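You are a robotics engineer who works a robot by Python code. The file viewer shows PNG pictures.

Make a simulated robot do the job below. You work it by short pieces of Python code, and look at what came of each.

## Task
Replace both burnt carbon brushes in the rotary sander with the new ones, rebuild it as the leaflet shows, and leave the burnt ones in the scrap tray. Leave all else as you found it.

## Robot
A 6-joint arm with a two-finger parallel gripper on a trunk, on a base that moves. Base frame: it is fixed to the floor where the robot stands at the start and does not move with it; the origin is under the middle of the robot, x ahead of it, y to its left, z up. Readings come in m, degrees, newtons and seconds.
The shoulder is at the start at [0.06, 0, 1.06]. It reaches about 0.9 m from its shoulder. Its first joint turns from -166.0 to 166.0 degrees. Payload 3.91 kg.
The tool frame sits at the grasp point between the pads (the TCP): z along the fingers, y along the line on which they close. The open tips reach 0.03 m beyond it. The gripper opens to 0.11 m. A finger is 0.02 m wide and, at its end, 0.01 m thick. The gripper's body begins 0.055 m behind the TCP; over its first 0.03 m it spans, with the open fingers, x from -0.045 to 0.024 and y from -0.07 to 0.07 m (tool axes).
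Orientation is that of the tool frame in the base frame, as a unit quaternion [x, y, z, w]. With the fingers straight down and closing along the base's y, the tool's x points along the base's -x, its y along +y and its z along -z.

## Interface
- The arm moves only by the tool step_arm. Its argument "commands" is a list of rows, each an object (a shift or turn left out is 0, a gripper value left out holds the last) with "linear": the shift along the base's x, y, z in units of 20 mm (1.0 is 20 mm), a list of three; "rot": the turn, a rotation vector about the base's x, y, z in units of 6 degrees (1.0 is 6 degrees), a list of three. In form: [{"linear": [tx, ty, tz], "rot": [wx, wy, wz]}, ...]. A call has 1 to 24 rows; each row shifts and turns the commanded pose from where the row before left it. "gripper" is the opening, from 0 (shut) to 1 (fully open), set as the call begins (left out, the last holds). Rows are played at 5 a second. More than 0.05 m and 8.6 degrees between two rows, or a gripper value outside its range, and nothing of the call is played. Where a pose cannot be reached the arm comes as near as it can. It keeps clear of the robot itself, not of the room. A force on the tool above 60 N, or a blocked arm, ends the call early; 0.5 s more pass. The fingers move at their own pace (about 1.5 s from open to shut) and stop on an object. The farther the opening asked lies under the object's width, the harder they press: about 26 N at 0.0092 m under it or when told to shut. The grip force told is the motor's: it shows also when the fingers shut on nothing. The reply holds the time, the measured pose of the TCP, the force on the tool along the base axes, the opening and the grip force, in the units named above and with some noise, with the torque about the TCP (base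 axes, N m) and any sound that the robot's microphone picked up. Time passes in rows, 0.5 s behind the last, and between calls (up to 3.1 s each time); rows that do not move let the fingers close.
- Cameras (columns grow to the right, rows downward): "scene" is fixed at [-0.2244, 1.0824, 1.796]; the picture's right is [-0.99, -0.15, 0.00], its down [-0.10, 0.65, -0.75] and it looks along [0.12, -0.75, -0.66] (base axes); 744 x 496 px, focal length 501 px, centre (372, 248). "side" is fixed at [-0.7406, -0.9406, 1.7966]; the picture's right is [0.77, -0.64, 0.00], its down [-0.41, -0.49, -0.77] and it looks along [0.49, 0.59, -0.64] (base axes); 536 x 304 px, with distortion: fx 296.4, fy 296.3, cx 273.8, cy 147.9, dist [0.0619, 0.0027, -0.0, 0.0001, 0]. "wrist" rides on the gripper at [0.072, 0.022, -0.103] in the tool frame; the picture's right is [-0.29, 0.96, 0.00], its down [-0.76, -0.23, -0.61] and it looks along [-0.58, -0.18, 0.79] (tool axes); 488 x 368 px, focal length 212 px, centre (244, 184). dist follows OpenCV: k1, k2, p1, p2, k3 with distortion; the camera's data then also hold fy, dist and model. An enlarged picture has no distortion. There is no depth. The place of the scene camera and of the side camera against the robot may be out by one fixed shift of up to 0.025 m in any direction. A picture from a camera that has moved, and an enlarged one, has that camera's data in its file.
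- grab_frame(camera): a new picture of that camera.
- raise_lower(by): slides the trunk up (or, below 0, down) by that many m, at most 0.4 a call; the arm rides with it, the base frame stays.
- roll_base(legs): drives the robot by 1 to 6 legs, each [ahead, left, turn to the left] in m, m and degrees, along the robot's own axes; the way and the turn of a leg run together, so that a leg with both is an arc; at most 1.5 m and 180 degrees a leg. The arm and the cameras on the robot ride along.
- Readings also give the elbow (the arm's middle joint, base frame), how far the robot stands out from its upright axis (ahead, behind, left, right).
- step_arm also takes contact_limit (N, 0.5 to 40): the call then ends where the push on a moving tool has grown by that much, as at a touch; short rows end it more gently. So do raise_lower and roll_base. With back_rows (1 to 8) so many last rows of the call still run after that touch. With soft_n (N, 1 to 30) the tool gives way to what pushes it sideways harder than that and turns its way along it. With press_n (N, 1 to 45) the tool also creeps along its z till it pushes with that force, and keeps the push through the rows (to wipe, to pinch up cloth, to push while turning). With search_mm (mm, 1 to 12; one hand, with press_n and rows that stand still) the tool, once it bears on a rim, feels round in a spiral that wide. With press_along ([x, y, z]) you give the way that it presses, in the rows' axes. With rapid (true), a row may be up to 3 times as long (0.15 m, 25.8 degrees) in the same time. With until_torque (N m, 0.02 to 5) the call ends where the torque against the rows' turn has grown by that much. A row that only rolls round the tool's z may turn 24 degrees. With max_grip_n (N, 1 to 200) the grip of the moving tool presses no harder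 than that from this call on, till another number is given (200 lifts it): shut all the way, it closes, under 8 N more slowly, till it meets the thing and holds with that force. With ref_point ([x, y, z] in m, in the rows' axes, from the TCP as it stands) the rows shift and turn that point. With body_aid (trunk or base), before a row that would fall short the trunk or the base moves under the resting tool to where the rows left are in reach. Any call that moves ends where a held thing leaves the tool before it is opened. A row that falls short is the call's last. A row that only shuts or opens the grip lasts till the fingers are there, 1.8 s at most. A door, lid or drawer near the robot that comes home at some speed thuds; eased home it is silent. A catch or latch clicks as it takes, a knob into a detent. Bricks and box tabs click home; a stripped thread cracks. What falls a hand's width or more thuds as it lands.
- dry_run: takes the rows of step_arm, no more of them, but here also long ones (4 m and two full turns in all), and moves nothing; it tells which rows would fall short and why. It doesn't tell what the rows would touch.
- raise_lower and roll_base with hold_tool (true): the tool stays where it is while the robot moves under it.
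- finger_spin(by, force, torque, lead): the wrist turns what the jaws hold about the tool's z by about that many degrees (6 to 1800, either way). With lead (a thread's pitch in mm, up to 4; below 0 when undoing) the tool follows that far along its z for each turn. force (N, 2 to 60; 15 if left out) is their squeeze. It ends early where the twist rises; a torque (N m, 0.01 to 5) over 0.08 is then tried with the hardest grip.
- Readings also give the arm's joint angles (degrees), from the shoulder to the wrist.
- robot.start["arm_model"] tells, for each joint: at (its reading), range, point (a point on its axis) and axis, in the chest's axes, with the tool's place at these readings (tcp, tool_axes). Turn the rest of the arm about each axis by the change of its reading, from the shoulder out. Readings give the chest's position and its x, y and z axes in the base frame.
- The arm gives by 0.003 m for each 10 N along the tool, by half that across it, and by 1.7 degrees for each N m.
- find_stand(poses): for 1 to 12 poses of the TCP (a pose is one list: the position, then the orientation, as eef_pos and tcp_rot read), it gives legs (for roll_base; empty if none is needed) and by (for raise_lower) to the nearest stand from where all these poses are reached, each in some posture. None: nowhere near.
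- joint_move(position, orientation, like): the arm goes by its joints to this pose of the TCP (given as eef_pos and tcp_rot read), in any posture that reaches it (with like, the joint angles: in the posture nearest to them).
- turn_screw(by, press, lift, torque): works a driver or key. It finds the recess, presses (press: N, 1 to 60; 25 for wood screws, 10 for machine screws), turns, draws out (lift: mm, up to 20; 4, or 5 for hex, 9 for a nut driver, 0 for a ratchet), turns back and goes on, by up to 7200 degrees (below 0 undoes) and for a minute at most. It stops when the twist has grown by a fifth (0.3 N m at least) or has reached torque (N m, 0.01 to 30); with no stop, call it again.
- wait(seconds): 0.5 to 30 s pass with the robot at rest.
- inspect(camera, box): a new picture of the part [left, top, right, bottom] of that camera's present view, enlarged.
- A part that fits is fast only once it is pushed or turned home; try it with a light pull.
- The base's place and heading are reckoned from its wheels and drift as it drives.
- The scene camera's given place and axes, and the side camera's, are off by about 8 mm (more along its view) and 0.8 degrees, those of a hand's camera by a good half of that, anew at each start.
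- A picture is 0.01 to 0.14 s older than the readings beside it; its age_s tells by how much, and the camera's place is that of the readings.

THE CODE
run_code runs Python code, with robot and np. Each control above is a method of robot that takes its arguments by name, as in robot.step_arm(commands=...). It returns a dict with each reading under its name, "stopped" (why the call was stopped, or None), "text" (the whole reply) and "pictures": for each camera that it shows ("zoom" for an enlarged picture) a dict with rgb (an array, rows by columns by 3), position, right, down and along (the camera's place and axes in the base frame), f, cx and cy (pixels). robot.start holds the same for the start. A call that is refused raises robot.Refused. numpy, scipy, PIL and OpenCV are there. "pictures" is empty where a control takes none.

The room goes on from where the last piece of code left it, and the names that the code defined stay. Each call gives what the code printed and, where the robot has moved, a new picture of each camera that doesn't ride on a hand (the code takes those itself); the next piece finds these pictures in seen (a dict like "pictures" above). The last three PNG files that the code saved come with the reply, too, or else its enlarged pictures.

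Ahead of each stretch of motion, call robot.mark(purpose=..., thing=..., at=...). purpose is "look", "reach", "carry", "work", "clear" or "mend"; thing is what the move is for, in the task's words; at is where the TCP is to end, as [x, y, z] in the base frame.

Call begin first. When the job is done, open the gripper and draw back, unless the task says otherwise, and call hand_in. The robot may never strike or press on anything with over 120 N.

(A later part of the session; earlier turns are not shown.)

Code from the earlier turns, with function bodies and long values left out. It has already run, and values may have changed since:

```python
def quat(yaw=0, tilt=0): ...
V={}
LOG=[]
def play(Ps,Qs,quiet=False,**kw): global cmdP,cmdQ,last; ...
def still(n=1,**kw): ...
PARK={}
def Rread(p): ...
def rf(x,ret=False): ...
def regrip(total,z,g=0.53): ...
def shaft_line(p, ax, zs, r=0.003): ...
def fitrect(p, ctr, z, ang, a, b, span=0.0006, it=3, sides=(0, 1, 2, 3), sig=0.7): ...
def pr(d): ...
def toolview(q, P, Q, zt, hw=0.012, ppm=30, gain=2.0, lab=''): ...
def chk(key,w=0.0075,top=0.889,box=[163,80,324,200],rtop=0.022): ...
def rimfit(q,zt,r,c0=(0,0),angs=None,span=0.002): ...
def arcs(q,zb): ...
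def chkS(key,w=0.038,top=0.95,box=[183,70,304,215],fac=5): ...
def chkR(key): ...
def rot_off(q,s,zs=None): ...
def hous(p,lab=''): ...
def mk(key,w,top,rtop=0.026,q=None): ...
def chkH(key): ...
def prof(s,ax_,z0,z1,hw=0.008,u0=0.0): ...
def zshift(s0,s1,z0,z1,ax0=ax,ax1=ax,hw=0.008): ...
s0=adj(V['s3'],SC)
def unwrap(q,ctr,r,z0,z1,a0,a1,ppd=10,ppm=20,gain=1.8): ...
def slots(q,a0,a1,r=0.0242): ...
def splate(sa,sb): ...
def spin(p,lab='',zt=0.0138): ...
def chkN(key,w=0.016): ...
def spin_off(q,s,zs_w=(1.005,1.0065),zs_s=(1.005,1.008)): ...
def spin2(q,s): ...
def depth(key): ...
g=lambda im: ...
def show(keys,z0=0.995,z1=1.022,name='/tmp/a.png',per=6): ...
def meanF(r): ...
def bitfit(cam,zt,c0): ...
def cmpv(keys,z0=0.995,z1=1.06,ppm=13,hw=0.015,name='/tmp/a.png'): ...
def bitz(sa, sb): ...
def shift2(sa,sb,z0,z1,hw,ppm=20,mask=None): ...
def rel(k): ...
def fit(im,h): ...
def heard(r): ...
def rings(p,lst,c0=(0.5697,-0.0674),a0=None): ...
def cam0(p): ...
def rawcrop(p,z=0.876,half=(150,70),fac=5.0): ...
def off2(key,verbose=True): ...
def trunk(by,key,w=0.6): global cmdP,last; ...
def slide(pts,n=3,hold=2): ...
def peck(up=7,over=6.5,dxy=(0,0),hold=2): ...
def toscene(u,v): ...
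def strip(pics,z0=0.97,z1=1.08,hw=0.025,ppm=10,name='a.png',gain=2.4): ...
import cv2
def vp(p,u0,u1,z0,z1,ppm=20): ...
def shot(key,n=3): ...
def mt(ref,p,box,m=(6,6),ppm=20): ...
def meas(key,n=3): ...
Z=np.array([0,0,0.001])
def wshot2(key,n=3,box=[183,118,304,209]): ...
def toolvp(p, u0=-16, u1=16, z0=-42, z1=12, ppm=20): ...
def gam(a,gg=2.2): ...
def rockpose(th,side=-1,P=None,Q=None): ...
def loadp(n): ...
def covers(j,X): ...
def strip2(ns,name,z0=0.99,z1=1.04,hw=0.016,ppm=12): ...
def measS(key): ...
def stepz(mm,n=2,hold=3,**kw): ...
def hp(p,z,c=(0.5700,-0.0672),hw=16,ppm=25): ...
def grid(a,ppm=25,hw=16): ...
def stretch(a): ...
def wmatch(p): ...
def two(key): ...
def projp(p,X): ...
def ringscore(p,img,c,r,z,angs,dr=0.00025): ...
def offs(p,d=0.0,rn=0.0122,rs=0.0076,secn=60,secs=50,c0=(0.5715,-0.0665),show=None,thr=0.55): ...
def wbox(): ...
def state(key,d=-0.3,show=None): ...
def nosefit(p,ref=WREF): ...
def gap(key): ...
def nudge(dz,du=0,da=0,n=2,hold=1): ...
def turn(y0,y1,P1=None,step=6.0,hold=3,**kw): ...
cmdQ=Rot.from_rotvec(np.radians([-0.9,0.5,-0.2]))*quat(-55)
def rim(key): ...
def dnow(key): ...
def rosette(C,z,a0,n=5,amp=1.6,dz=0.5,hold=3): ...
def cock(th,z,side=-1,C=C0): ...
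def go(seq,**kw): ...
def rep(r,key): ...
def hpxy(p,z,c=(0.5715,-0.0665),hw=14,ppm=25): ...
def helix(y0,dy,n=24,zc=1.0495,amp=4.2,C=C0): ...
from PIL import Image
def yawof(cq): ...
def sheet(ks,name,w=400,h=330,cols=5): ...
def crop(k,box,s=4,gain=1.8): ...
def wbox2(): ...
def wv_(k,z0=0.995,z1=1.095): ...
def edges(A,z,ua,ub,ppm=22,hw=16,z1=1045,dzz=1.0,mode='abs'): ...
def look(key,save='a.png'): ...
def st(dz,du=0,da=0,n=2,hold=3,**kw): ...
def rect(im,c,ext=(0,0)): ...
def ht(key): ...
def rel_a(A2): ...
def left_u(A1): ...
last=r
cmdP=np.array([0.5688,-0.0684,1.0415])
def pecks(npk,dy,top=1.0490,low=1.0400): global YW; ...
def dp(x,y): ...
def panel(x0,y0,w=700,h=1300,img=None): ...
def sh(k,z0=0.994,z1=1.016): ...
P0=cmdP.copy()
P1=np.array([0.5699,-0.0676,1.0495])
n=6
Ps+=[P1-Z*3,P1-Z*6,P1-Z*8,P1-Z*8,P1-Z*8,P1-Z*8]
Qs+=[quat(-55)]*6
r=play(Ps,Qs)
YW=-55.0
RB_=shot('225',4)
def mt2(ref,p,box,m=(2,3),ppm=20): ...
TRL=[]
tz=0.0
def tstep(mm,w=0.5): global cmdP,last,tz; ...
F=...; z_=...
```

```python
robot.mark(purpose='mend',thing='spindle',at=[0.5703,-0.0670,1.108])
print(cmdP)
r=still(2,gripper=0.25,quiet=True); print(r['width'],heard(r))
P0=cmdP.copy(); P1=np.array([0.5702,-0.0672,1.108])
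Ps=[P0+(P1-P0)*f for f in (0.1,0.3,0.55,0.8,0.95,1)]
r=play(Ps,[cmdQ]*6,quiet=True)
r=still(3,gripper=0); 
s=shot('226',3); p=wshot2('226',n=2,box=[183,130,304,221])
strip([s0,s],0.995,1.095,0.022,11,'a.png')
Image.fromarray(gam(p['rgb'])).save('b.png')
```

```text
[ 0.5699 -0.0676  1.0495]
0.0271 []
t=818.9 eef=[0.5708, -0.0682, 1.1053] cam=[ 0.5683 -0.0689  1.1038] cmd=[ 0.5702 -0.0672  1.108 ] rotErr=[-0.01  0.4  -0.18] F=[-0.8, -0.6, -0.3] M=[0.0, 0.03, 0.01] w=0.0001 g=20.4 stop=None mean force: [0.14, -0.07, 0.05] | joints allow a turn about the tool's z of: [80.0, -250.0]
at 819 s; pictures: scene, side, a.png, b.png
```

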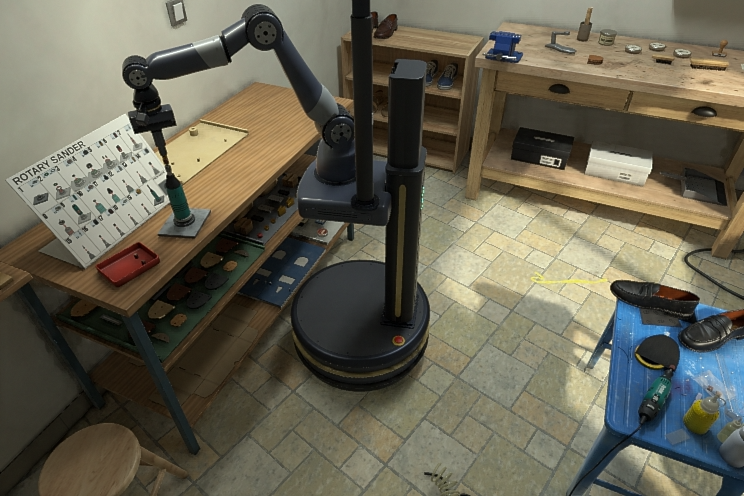

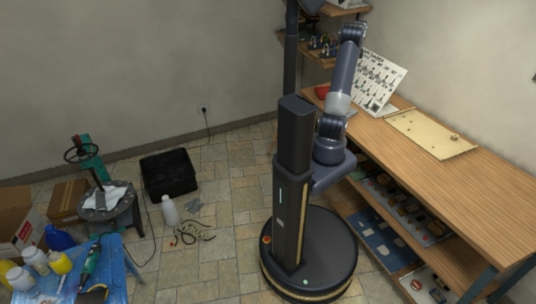

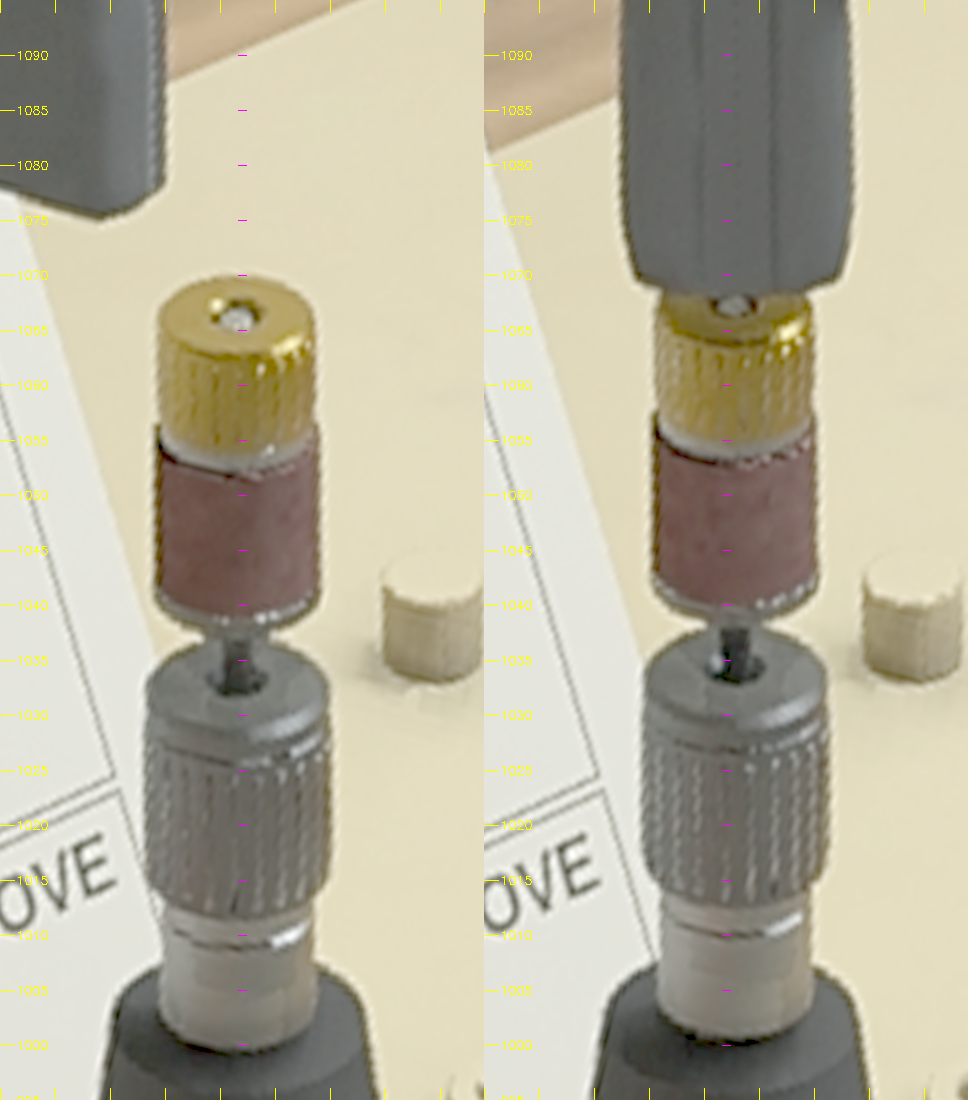

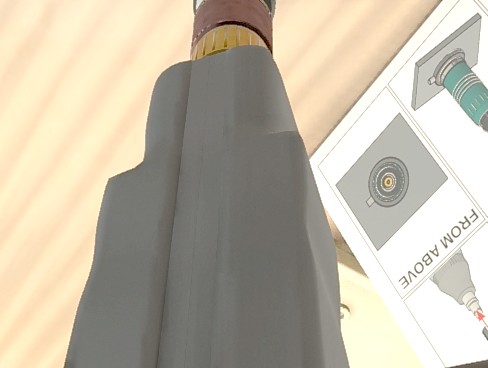

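```python
robot.mark(purpose='work',thing='spindle',at=[0.5702,-0.0672,1.098])
r=st(-21,n=1,hold=4)
s=shot('227',2); print(mt2(s0,s,(-7,7,1012,1060)))
if not heard(r) and not r['stopped']:
    F=meanF(r)[2]
    r=st(-min(9,(45-F)/2.0),n=3,hold=5)
s2=shot('228',2); print(mt2(s0,s2,(-7,7,1012,1060)))
strip([s0,s,s2],0.995,1.085,0.018,11,'a.png')
```

```text
z 1087.0 eef [0.5707, -0.0679, 1.0987] F [-0.4, -0.9, 27.5] mean [-0.14 -1.22 27.04] w 0.0001 [] None
(np.float64(0.10000000000000009), np.float64(-1.161130015552044))
z 1078.0 eef [0.571, -0.0676, 1.0986] F [-1.0, -0.9, 44.6] mean [-0.85 -0.69 44.85] w 0.0001 [] None
(np.float64(-0.10000000000000009), np.float64(-0.7622984983026981))
at 822 s; pictures: scene, side, a.png
```

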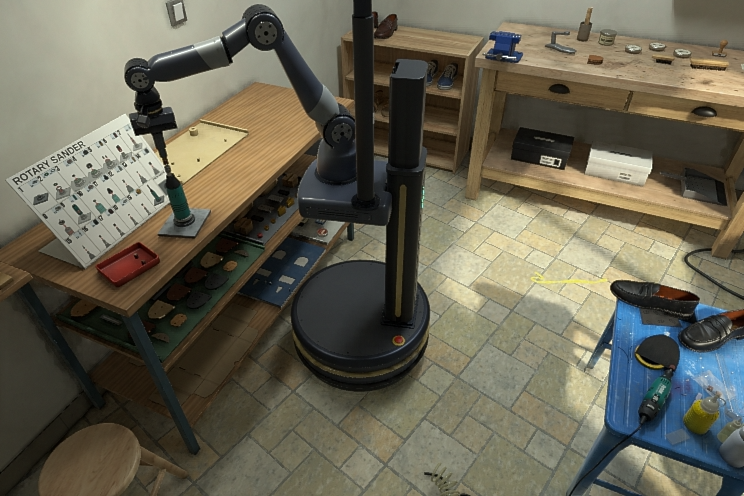

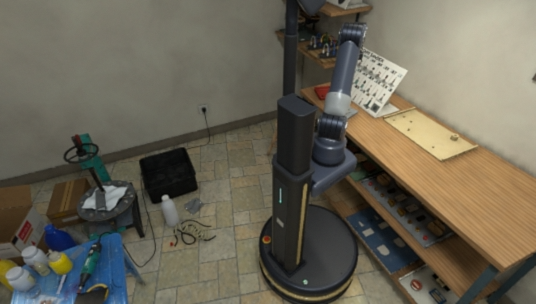

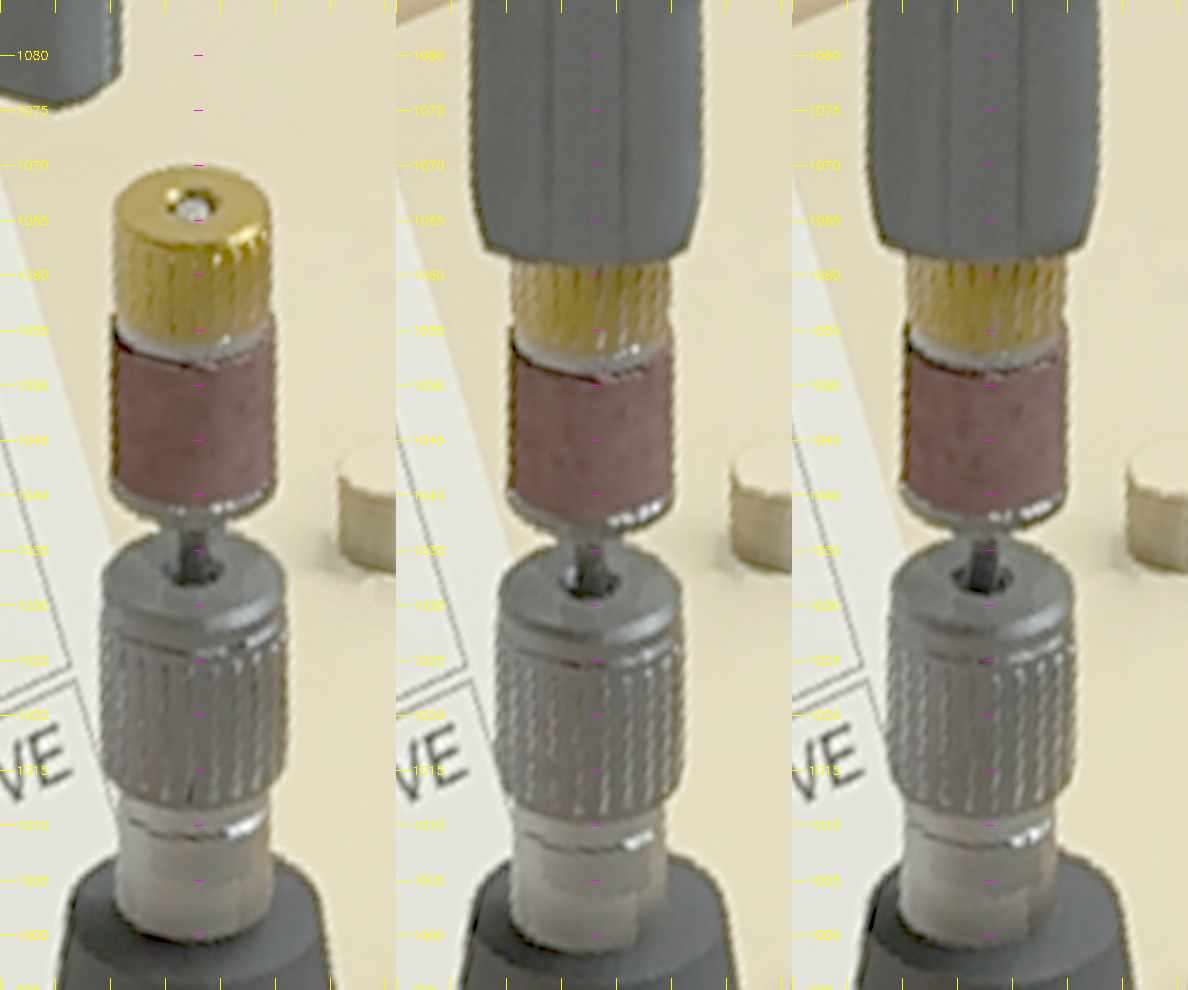

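```python
robot.mark(purpose='clear',thing='spindle',at=[0.5702,-0.0672,1.108])
r=st(30,n=5,hold=2)
s=shot('229',3); print('free',mt2(s0,s,(-7,7,1012,1060)))
for k in ('s180','s188a','s193_0','s194_0','s194','s200','s200b','s208','s214','s224','s229'):
    a=mt2(V['s194'],V[k],(-14,14,940,966),(2,2)); b=mt2(V['s194'],V[k],(-28,-16,945,985),(2,2)); c_=mt2(V['s194'],V[k],(16,28,945,985),(2,2))
    print(k,'knurl %.2f %.2f'%a,'left %.2f %.2f'%b,'right %.2f %.2f'%c_)
strip([V['s194'],V['s200'],V['s229']],0.925,0.985,0.027,11,'a.png')
```

```text
z 1108.0 eef [0.5722, -0.07, 1.1046] F [-1.2, -0.3, 1.0] mean [-0.16 -0.47  0.22] w 0.0001 [] None
free (np.float64(1.15), np.float64(-0.5111300669610501))
s180 knurl 0.00 0.01 left 0.00 -0.01 right 0.00 -0.01
s188a knurl 0.00 0.01 left 0.00 -0.01 right 0.00 -0.00
s193_0 knurl 0.00 -0.01 left 0.00 -0.02 right 0.00 0.00
s194_0 knurl 0.00 0.00 left 0.00 -0.02 right 0.00 0.00
s194 knurl 0.00 -0.00 left 0.00 -0.00 right 0.00 0.00
s200 knurl 0.00 -0.02 left 0.00 -0.02 right 0.00 0.00
s200b knurl 0.00 -0.02 left 0.00 -0.02 right 0.00 0.00
s208 knurl 0.00 0.00 left 0.00 -0.02 right 0.00 -0.00
s214 knurl 0.00 0.00 left 0.00 -0.02 right 0.00 0.00
s224 knurl 0.00 0.00 left 0.00 -0.01 right 0.00 0.00
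s229 knurl 0.00 0.01 left 0.00 -0.01 right 0.00 0.01
at 823 s; pictures: scene, side, a.png
```

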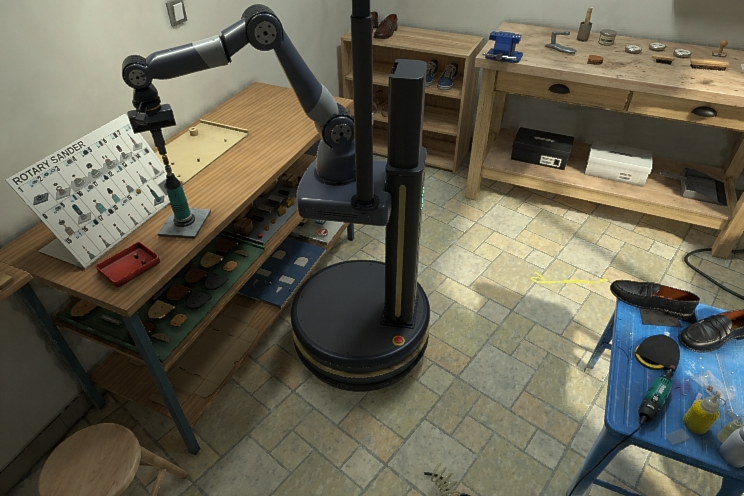

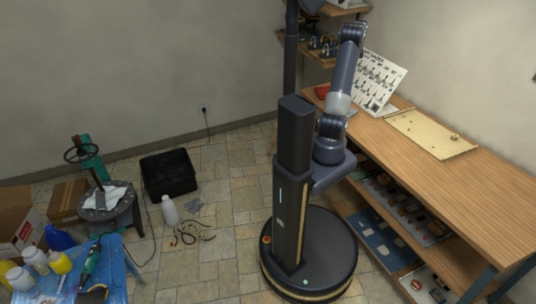

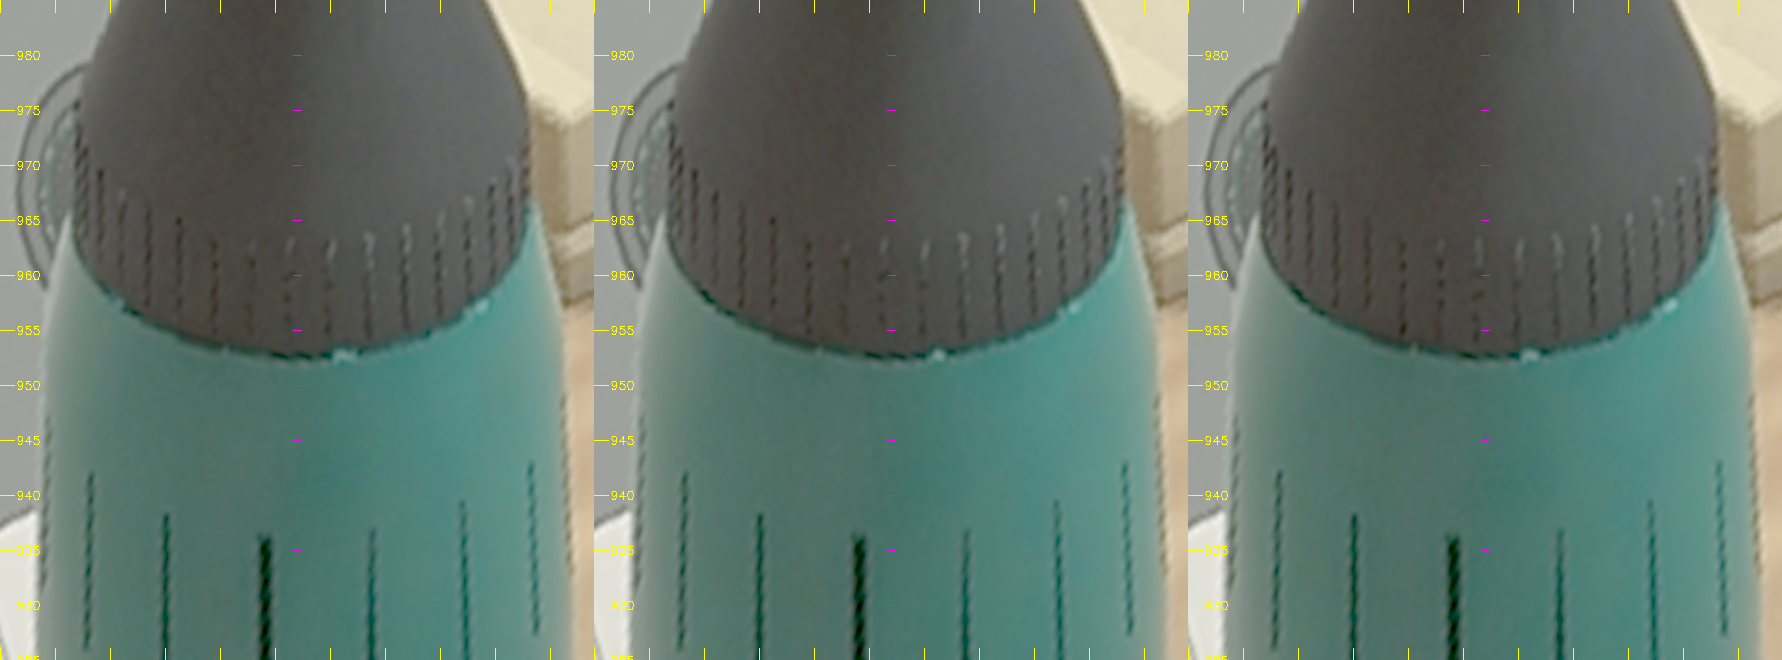

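```python
robot.mark(purpose='reach',thing='collet nut',at=[0.5703,-0.0672,1.048])
P0=cmdP.copy(); P1=np.array([0.5702,-0.0668,1.0495]); n=10
r=still(1,gripper=0.26,quiet=True)
fs_=[0.02,0.08,0.18,0.32,0.5,0.68,0.83,0.94,1,1]
Ps=[P0+(P1-P0)*f for f in fs_]; Qs=[quat(-55+107*min(1,(i+1)/8)) for i in range(n)]
r=play(Ps,Qs); YW=52.0
A1,A2=look('230')
```

```text
Traceback (most recent call last):
  File "code348", line 6, in <module>
    r=play(Ps,Qs); YW=52.0
  File "code14", line 24, in play
    r=robot.step_arm(commands=rows[i:i+24],**kw); last=r
Refused: row 2 steps farther than a row can; nothing moved
at 824 s; pictures: scene, side
```

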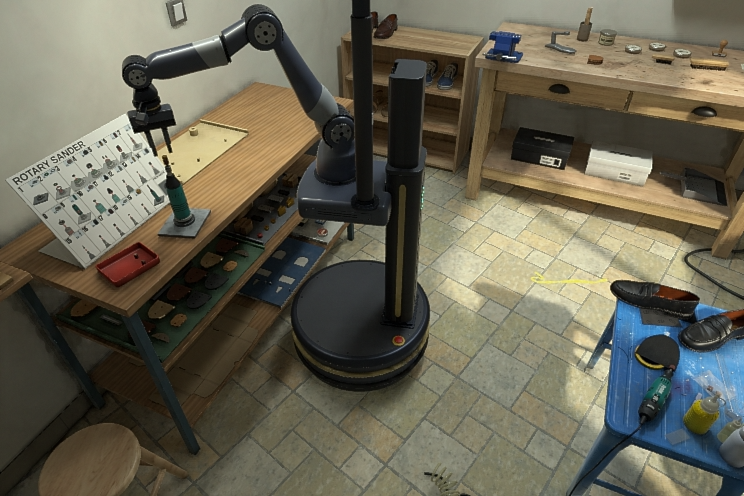

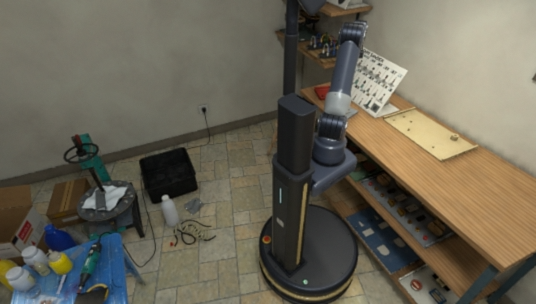

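```python
print(cmdP, cmdQ, YW)
print(last['text'])
r=robot.inspect(camera='scene', box=[0,0,744,496])
from PIL import Image
Image.fromarray(r['pictures']['zoom']['rgb']).save('/tmp/now.png')
```

```text
[ 0.5702 -0.0672  1.108 ] Rotation.from_matrix(array([[-0.5736,  0.8192,  0.    ],
                            [ 0.8192,  0.5736,  0.    ],
                            [ 0.    ,  0.    , -1.    ]])) -55.0
time: 824.0
eef_pos: [0.5721, -0.0701, 1.1047]
tcp_rot: [0.463, 0.886, -0.001, 0.001]
ft_force: [0.2, 0.1, -0.2]
mean force: [-0.4, 0.21, 0.19]
ft_torque: [0.01, 0.0, -0.01]
width: 0.0288
grasp_force: 0.0
joint angles: [-30.7, 35.1, 0.0, 61.9, 0.0, 83.1, 84.9]
elbow: [0.2839, -0.2337, 1.3834]
joints allow a turn about the tool's z of: [80.0, -250.0]
trunk travel left (down, up): [-0.507, 0.083]
robot x, y, heading: [0.0632, -0.3259, -1.0]
stands out: [0.563, 0.296, 0.36, 0.296]
chest position: [0.0652, -0.3237, 1.0669]
chest axes: [[0.9999, -0.017, -0.0007], [0.017, 0.9999, -0.001], [0.0007, 0.001, 1.0]]
at 824 s; pictures: now.png
```

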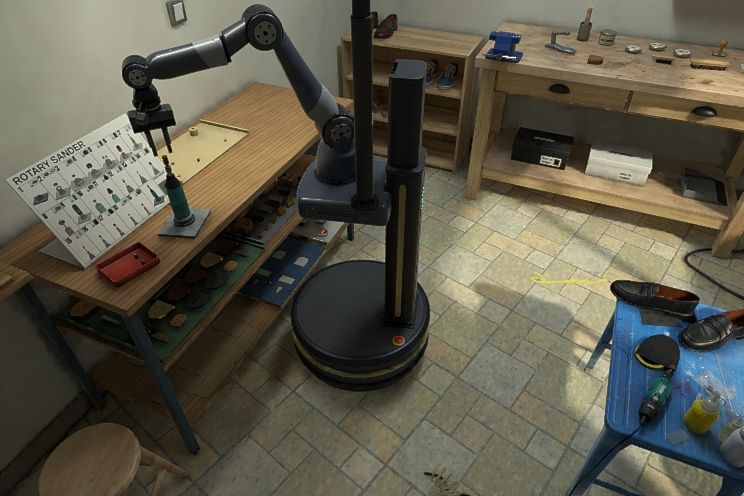

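```python
def zz(box,cam='scene',n=4,gain=1.0):
    ps=[robot.inspect(camera=cam,box=list(box))['pictures']['zoom'] for _ in range(n)]
    a=np.mean([q['rgb'] for q in ps],0)*gain
    return np.clip(a,0,255).astype(np.uint8), ps[0]
a,_=zz((0,105,190,275)); print(a.shape)
Image.fromarray(a).resize((a.shape[1]*2,a.shape[0]*2),Image.LANCZOS).save('/tmp/l1.png')
a,_=zz((150,110,260,190)); Image.fromarray(a).save('/tmp/l2.png')
a,_=zz((90,140,220,290)); Image.fromarray(a).save('/tmp/l3.png')
print(list(V.keys()))
```

```text
(496, 744, 3)
['v1', 'v2', 's2', 'v3', 's3', 'w0', 'sall', 'v4', 's4', 'v5', 'v6', 'v7', 'v8', 'q8', 's8', 'q9', 'q10', 'v11', 'v12', 'v13', 'v14', 'v15', 'v16', 'v17', 'v18', 'v19', 'v20', 'v21', 'v22', 'v23', 'v24', 'v25', 'v26', 'v27', 'v28', 's28', 'v29', 'q29', 'v30', 'q30', 'v31', 'v32', 'v33', 'v34', 'q34', 'v35', 'v36', 'q37', 's37', 'q38', 's38', 'q39', 'v40', 'q40', 's40', 'v41', 'q41', 's41', 'v42', 'q42', 's42', 'v43', 'q43', 's43', 'v44', 'q44', 'v45', 'q45', 'q46', 's46', 'q47', 's47', 'q48', 'q49', 's49', 'v50', 'q50', 's50', 'v51', 'q51', 's51', 'v52', 'q52', 's52', 's53', 'q54', 'v55', 'q55', 's55', 'v56', 'q56', 's56', 'v57', 'q57', 's57', 's58', 'q59', 'q60', 'q61', 's61', 'v62', 'q62', 's62', 'v63', 'q63', 's63', 'v64', 'q64', 's64', 's65', 'q66', 'q67', 'v68', 'q68', 's68', 'v69', 'q69', 's69', 'v70', 'q70', 's70', 's71', 's72', 'q73', 'v73', 's74', 's75', 'q76', 'v76', 's77', 's78', 'v78', 'q78', 'v79', 'q79', 'v80', 'q80', 'q81', 'q82', 'q83', 'v84', 'q84', 's84', 'v85', 'q85', 's85', 'v86', 'q86', 's86', 'v87', 'q87', 's87', 'v88', 'q88', 's88', 'v89', 'q89', 's89', 'v90', 'q90', 's90', 'v91', 'q91', 's91', 'v92', 'q92', 's92', 'leaf', 'v93', 'q93', 's93', 'v94', 'q94', 's94', 'v95_0', 's95_0', 'v95_1', 's95_1', 'v96_0', 's96_0',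 'v96', 'q96', 's96', 'v97', 's97', 'v98', 's98', 'v100', 's100', 'v101', 's101', 'v102', 's102', 'q102', 'v103', 's103', 'q103', 'v104', 's104', 'q104', 'v105', 's105', 'v106', 's106', 'v107', 's107', 'v108', 's108', 'v109', 's109', 'v110', 's110', 'v110b', 'q110b', 's110b', 'v111', 's111', 'v111b', 'q111b', 's111b', 'v112', 's112', 'v113', 's113', 'v114', 's114', 'v115', 's115', 'v116', 's116', 'v117', 's117', 'v117b', 'q117b', 's117b', 'v118', 's118', 'v119_0', 's119_0', 'v119_1', 's119_1', 'v120', 's120', 's121', 's122', 'v123', 's123', 'v124', 's124', 'v125', 's125', 'v126', 's126', 'v127', 's127', 'v128', 's128', 'v128b', 'q128b', 's128b', 'v129', 's129', 'v130', 's130', 's131', 's132', 'v133', 'q133', 'sb133', 'q134', 'v135', 's135', 'q135', 'v136', 's136', 'q136', 'v137', 's137', 'v138_0', 's138_0', 'v138_1', 's138_1', 'v138_2', 's138_2', 'v138_3', 's138_3', 'v138_4', 's138_4', 'v138_5', 's138_5', 'v138_6', 's138_6', 'v138_7', 's138_7', 'v138_8', 's138_8', 's139', 's140', 's141', 's142', 's143', 'q143', 's143b', 'q143b', 's143c', 'q143c', 's144', 'q144', 's145', 'q145', 's146_0', 'q146_0', 's146_1', 'q146_1', 's146_2', 'q146_2', 's147_0', 'q147_0', 's147_1', 'q147_1', 's147_2', 'q147_2', 's147_3', 'q147_3', 's147_4', 'q147_4', 's148a', 'q148a', 's148b', 'q148b', 's149_0', 'q149_0', 's149_1', 'q149_1', 's149_2', 'q149_2', 's149_3', 'q149_3', 's149_4', 'q149_4', 's150', 'q150', 's151', 'w151', 's151b', 's152', 's153a', 's153b', 'w153b', 's154a', 's154b', 'w154b', 's155a', 's155b', 's156', 'w156', 's157a', 's158', 's159_0', 's160_0', 's160_1', 'w160', 's161_0', 'w161_0', 'sfull162', 'w163a', 's163a', 'w163b', 's163b', 'w163c', 's163c', 'w164a', 's164a', 'w165a', 's165a', 'w166', 's166', 'w167a', 's167a', 'w167b', 's167b', 'w168a', 's168a', 'w168b', 's168b', 'w169a',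 's169a', 's169b', 'w169b', 's170a', 'w170a', 's171_4', 'w171_4', 's171_3', 'w171_3', 's171_2', 'w171_2', 's171_1', 'w171_1', 's171_0', 'w171_0', 's172a', 'w172a', 'w173a', 's173a', 'w174a', 's174a', 'w175', 's175', 's176', 's177', 's178_0', 's178_1', 's178_2', 's178_3', 's178_4', 's178_5', 's179', 's180', 's181a', 's181b', 'w181b', 'w181', 'w182a', 's182a', 'w182b', 's182b', 'w183', 's183', 's184a', 's184b', 's185_0', 's185_1', 's185_2', 's185_3', 's185_4', 's186a', 'w186a', 's187a', 's187b', 's188a', 'w188a', 's189a', 'w189a', 's190_0', 's190_1', 's190_2', 's191_0', 's191_1', 's191_2', 's191_3', 's191_4', 's192_7.5', 's192_9.0', 's192_10.5', 's193_0', 's193_1', 's193_2', 's193_3', 's193_4', 's194_0', 's194', 's200', 'w200', 'w200b', 's200b', 'w201', 's201', 'w202', 's202', 'w203', 's203', 'w204', 's204', 'w205', 's205', 's206_0', 's206_1', 's206_2', 's206_3', 's206_4', 's206_5', 'w206', 's206', 's207', 's208', 'w208', 's209', 's209_0', 's209_1', 's209_2', 's209_3', 'w210', 's210', 'w211', 's211', 'w212', 's212', 'w213_0', 's213_0', 'w213_1', 's213_1', 'w213_2', 's213_2', 'w214', 's214', 'w215', 's215', 'w216', 's216', 'w217', 's217', 'w218', 's218', 'w219', 's219', 'w220', 's220', 'w221', 's221', 'w222', 's222', 'sf223', 'w224', 's224', 'w224s', 's224s', 's225', 'stmp', 's226', 'w226', 's227', 's228', 's229']
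at 824 s; pictures: l1.png, l2.png, l3.png
```

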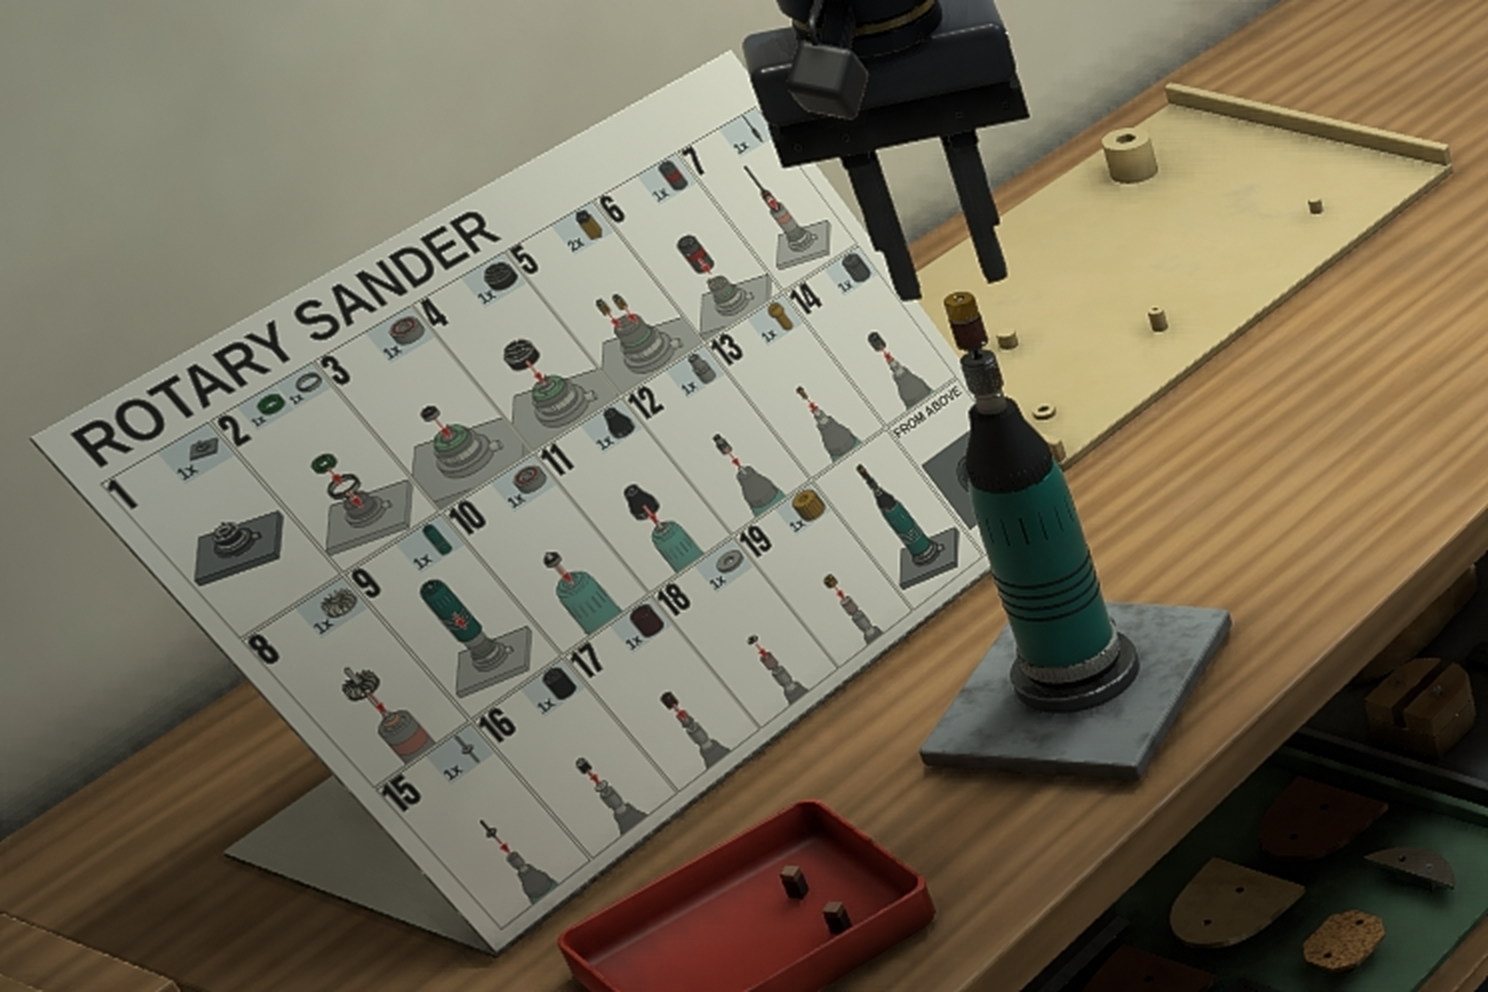

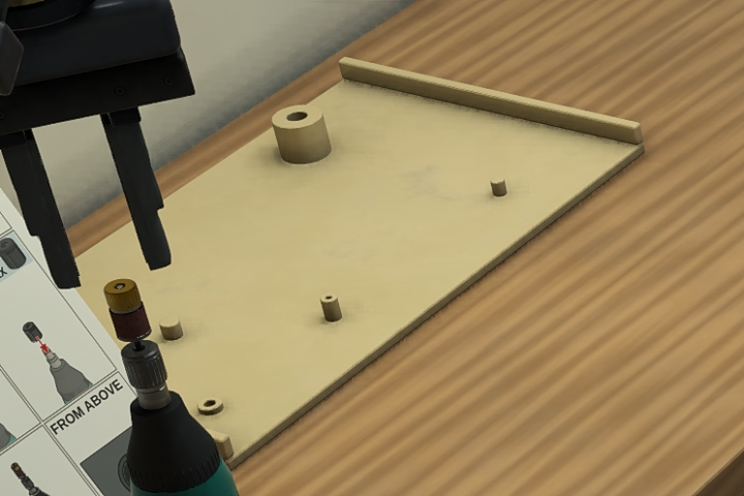

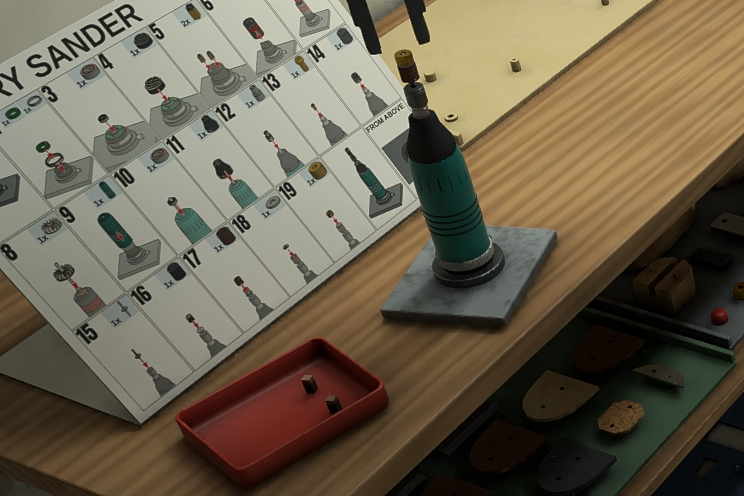

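```python
g=[k for k,v in globals().items() if not k.startswith('_')]
for i,L_ in enumerate(LOG[:22]):
    print(i,L_['t'],np.round(L_['cmd']*1000,1).tolist(),np.round(L_['eef'][2]*1000,1),np.round(L_['T'][2]*1000,1),L_['F'], round(L_['j'][6]))
print(PARK)
print(robot.start['text'] if 'text' in robot.start else robot.start.keys())
```

```text
0,   0],
        [  0,   0,   0],
        [  0,   0,   0],
        ...,
        [  0,   0,   0],
        [  0,   0,   0],
        [  0,   0,   0]],

       [[  0,   0,   0],
        [  0,   0,   0],
        [  0,   0,   0],
        ...,
        [  0,   0,   0],
        [  0,   0,   0],
        [  0,   0,   0]],

       [[  0,   0,   0],
        [  0,   0,   0],
        [  0,   0,   0],
        ...,
        [  0,   0,   0],
        [  0,   0,   0],
        [  0,   0,   0]]], shape=(600, 805, 3), dtype=uint8), 'position': array([ 0.5501, -0.1482,  1.0131]), 'right': array([-0.9723,  0.2336, -0.0061]), 'down': array([0.1815, 0.7712, 0.6102]), 'along': array([ 0.1472,  0.5922, -0.7922]), 'cmd': (array([ 0.571 , -0.0774,  0.9163]), Rotation.from_matrix(array([[ 0.0558, -0.9984,  0.    ],
                            [-0.9984, -0.0558,  0.    ],
                            [-0.    ,  0.    , -1.    ]])))}, 'box': [163, 80, 324, 200], 'g': 0.165, 'read': array([ 0.5713, -0.0781,  0.9197])}, 'stator seated': {'cmd': array([ 0.5694, -0.0666,  0.9362]), 'Q': Rotation.from_matrix(array([[-1.,  0.,  0.],
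                            [ 0.,  1.,  0.],
                            [ 0.,  0., -1.]])), 'img': {'f': 1061.0, 'cx': 405.0, 'cy': 520.0, 'rgb': array([[[135, 136, 129],
        [135, 136, 129],
        [136, 137, 131],
        ...,
        [  0,   0,   0],
        [  0,   0,   0],
        [  0,   0,   0]],

       [[136, 137, 130],
        [136, 137, 130],
        [134, 135, 129],
        ...,
        [  0,   0,   0],
        [  0,   0,   0],
        [  0,   0,   0]],

       [[135, 136, 129],
        [135, 136, 130],
        [134, 135, 128],
        ...,
        [  0,   0,   0],
        [  0,   0,   0],
        [  0,   0,   0]],

       ...,

       [[  0,   0,   0],
        [  0,   0,   0],
        [  0,   0,   0],
        ...,
        [  0,   0,   0],
        [  0,   0,   0],
        [  0,   0,   0]],

       [[  0,   0,   0],
        [  0,   0,   0],
        [  0,   0,   0],
        ...,
        [  0,   0,   0],
        [  0,   0,   0],
        [  0,   0,   0]],

       [[  0,   0,   0],
        [  0,   0,   0],
        [  0,   0,   0],
        ...,
        [  0,   0,   0],
        [  0,   0,   0],
        [  0,   0,   0]]], shape=(775, 805, 3), dtype=uint8), 'position': array([ 0.4999, -0.0418,  1.033 ]), 'right': array([ 0.2876,  0.9577, -0.0061]), 'down': array([ 0.7598, -0.2243,  0.6102]), 'along': array([ 0.5831, -0.1801, -0.7922]), 'cmd': (array([ 0.5694, -0.0666,  0.9362]), Rotation.from_matrix(array([[-1.,  0.,  0.],
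                            [ 0.,  1.,  0.],
                            [ 0.,  0., -1.]])))}, 'held': {'f': 1061.0, 'cx': 405.0, 'cy': 520.0, 'rgb': array([[[135, 138, 129],
        [135, 137, 129],
        [135, 136, 128],
        ...,
        [  0,   0,   0],
        [  0,   0,   0],
        [  0,   0,   0]],

       [[134, 137, 129],
        [134, 136, 129],
        [134, 136, 128],
        ...,
        [  0,   0,   0],
        [  0,   0,   0],
        [  0,   0,   0]],

       [[135, 136, 129],
        [134, 136, 129],
        [134, 136, 128],
        ...,
        [  0,   0,   0],
        [  0,   0,   0],
        [  0,   0,   0]],

       ...,

       [[  0,   0,   0],
        [  0,   0,   0],
        [  0,   0,   0],
        ...,
        [  0,   0,   0],
        [  0,   0,   0],
        [  0,   0,   0]],

       [[  0,   0,   0],
        [  0,   0,   0],
        [  0,   0,   0],
        ...,
        [  0,   0,   0],
        [  0,   0,   0],
        [  0,   0,   0]],

       [[  0,   0,   0],
        [  0,   0,   0],
        [  0,   0,   0],
        ...,
        [  0,   0,   0],
        [  0,   0,   0],
        [  0,   0,   0]]], shape=(775, 805, 3), dtype=uint8), 'position': array([ 0.4999, -0.0418,  1.033 ]), 'right': array([ 0.2876,  0.9577, -0.0061]), 'down': array([ 0.7598, -0.2243,  0.6102]), 'along': array([ 0.5831, -0.1801, -0.7922]), 'cmd': (array([ 0.5694, -0.0666,  0.9362]), Rotation.from_matrix(array([[-1.,  0.,  0.],
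                            [ 0.,  1.,  0.],
                            [ 0.,  0., -1.]])))}, 'box': [163, 80, 324, 235], 'g': 0.48, 'read': array([ 0.5687, -0.0681,  0.9375])}, 'rotor seated': {'cmd': array([ 0.5639, -0.0647,  1.0137]), 'Q': Rotation.from_matrix(array([[-0.828 ,  0.4067,  0.3861],
                            [ 0.3686,  0.9135, -0.1719],
                            [-0.4226,  0.    , -0.9063]])), 'img': {'f': 1061.0, 'cx': 370.0, 'cy': 820.0, 'rgb': array([[[115, 116, 110],
        [114, 116, 109],
        [113, 114, 108],
        ...,
        [  0,   0,   0],
        [  0,   0,   0],
        [  0,   0,   0]],

       [[116, 117, 110],
        [113, 114, 108],
        [113, 113, 106],
        ...,
        [  0,   0,   0],
        [  0,   0,   0],
        [  0,   0,   0]],

       [[114, 114, 109],
        [113, 114, 108],
        [111, 111, 106],
        ...,
        [  0,   0,   0],
        [  0,   0,   0],
        [  0,   0,   0]],

       ...,

       [[  0,   0,   0],
        [  0,   0,   0],
        [  0,   0,   0],
        ...,
        [  0,   0,   0],
        [  0,   0,   0],
        [  0,   0,   0]],

       [[  0,   0,   0],
        [  0,   0,   0],
        [  0,   0,   0],
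        ...,
        [  0,   0,   0],
        [  0,   0,   0],
        [  0,   0,   0]],

       [[  0,   0,   0],
        [  0,   0,   0],
        [  0,   0,   0],
        ...,
        [  0,   0,   0],
        [  0,   0,   0],
        [  0,   0,   0]]], shape=(975, 605, 3), dtype=uint8), 'position': array([0.4791, 0.0002, 1.0721]), 'right': array([0.63  , 0.7679, 0.116 ]), 'down': array([ 0.3023, -0.3801,  0.8742]), 'along': array([ 0.7154, -0.5156, -0.4716]), 'cmd': (array([ 0.5639, -0.0647,  1.0137]), Rotation.from_matrix(array([[-0.828 ,  0.4067,  0.3861],
                            [ 0.3686,  0.9135, -0.1719],
                            [-0.4226,  0.    , -0.9063]])))}, 'held': {'f': 1061.0, 'cx': 370.0, 'cy': 820.0, 'rgb': array([[[133, 133, 127],
        [132, 133, 127],
        [130, 130, 124],
        ...,
        [  0,   0,   0],
        [  0,   0,   0],
        [  0,   0,   0]],

       [[133, 133, 127],
        [132, 132, 125],
        [129, 130, 124],
        ...,
        [  0,   0,   0],
        [  0,   0,   0],
        [  0,   0,   0]],

       [[132, 132, 125],
        [130, 130, 123],
        [129, 130, 123],
        ...,
        [  0,   0,   0],
        [  0,   0,   0],
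        [  0,   0,   0]],

       ...,

       [[  0,   0,   0],
        [  0,   0,   0],
        [  0,   0,   0],
        ...,
        [  0,   0,   0],
        [  0,   0,   0],
        [  0,   0,   0]],

       [[  0,   0,   0],
        [  0,   0,   0],
        [  0,   0,   0],
        ...,
        [  0,   0,   0],
        [  0,   0,   0],
        [  0,   0,   0]],

       [[  0,   0,   0],
        [  0,   0,   0],
        [  0,   0,   0],
        ...,
        [  0,   0,   0],
        [  0,   0,   0],
        [  0,   0,   0]]], shape=(975, 605, 3), dtype=uint8), 'position': array([0.4791, 0.0002, 1.0721]), 'right': array([0.63  , 0.7679, 0.116 ]), 'down': array([ 0.3023, -0.3801,  0.8742]), 'along': array([ 0.7154, -0.5156, -0.4716]), 'cmd': (array([ 0.5639, -0.0647,  1.0137]), Rotation.from_matrix(array([[-0.828 ,  0.4067,  0.3861],
                            [ 0.3686,  0.9135, -0.1719],
                            [-0.4226,  0.    , -0.9063]])))}, 'box': [170, 20, 291, 215], 'g': 0.56, 'read': array([ 0.5639, -0.0656,  1.013 ])}}
time: 0.0
eef_pos: [0.395, -0.0469, 1.2836]
tcp_rot: [0.0, 1.0, -0.001, 0.0]
ft_force: [0.1, 0.1, -0.9]
ft_torque: [0.01, 0.02, -0.01]
width: 0.11
grasp_force: 0.0
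joint angles: [8.0, 5.8, 0.0, 68.2, 0.0, 106.0, -8.0]
elbow: [0.0637, -0.0048, 1.4279]
trunk travel left (down, up): [-0.5, 0.09]
robot x, y, heading: [0.0003, 0.0003, 0.1]
stands out: [0.44, 0.296, 0.296, 0.296]
chest position: [-0.0002, 0.0003, 1.0589]
chest axes: [[1.0, 0.0, -0.0003], [0.0, 1.0, -0.0004], [0.0003, 0.0004, 1.0]]
at 824 s; pictures: none, as the robot has not moved
```

```python
robot.mark(purpose='reach',thing='spindle (by its collet nut)',at=[0.5703,-0.0672,1.048])
P0=cmdP.copy(); P1=np.array([0.5703,-0.0672,1.0512])
fr=[0.12,0.35,0.62,0.84,0.95,1,1,1]
r=play([P0+(P1-P0)*f for f in fr],[cmdQ]*len(fr),gripper=0.24)
A1,A2=look('230','/tmp/a.png')
strip([s0,V['s229'],V['s230']],name='/tmp/b.png')
```

```text
t=825.7 eef=[0.5712, -0.0703, 1.048] cam=[ 0.5701 -0.0717  1.048 ] cmd=[ 0.5703 -0.0672  1.0512] rotErr=[-0.33  0.25 -0.19] F=[0.2, 0.5, 0.2] M=[-0.02, 0.03, -0.01] w=0.026 g=0.1 stop=None mean force: [0.14, -0.17, 0.24] | joints allow a turn about the tool's z of: [80.0, -250.0]
at 826 s; pictures: scene, side, a.png, b.png
```

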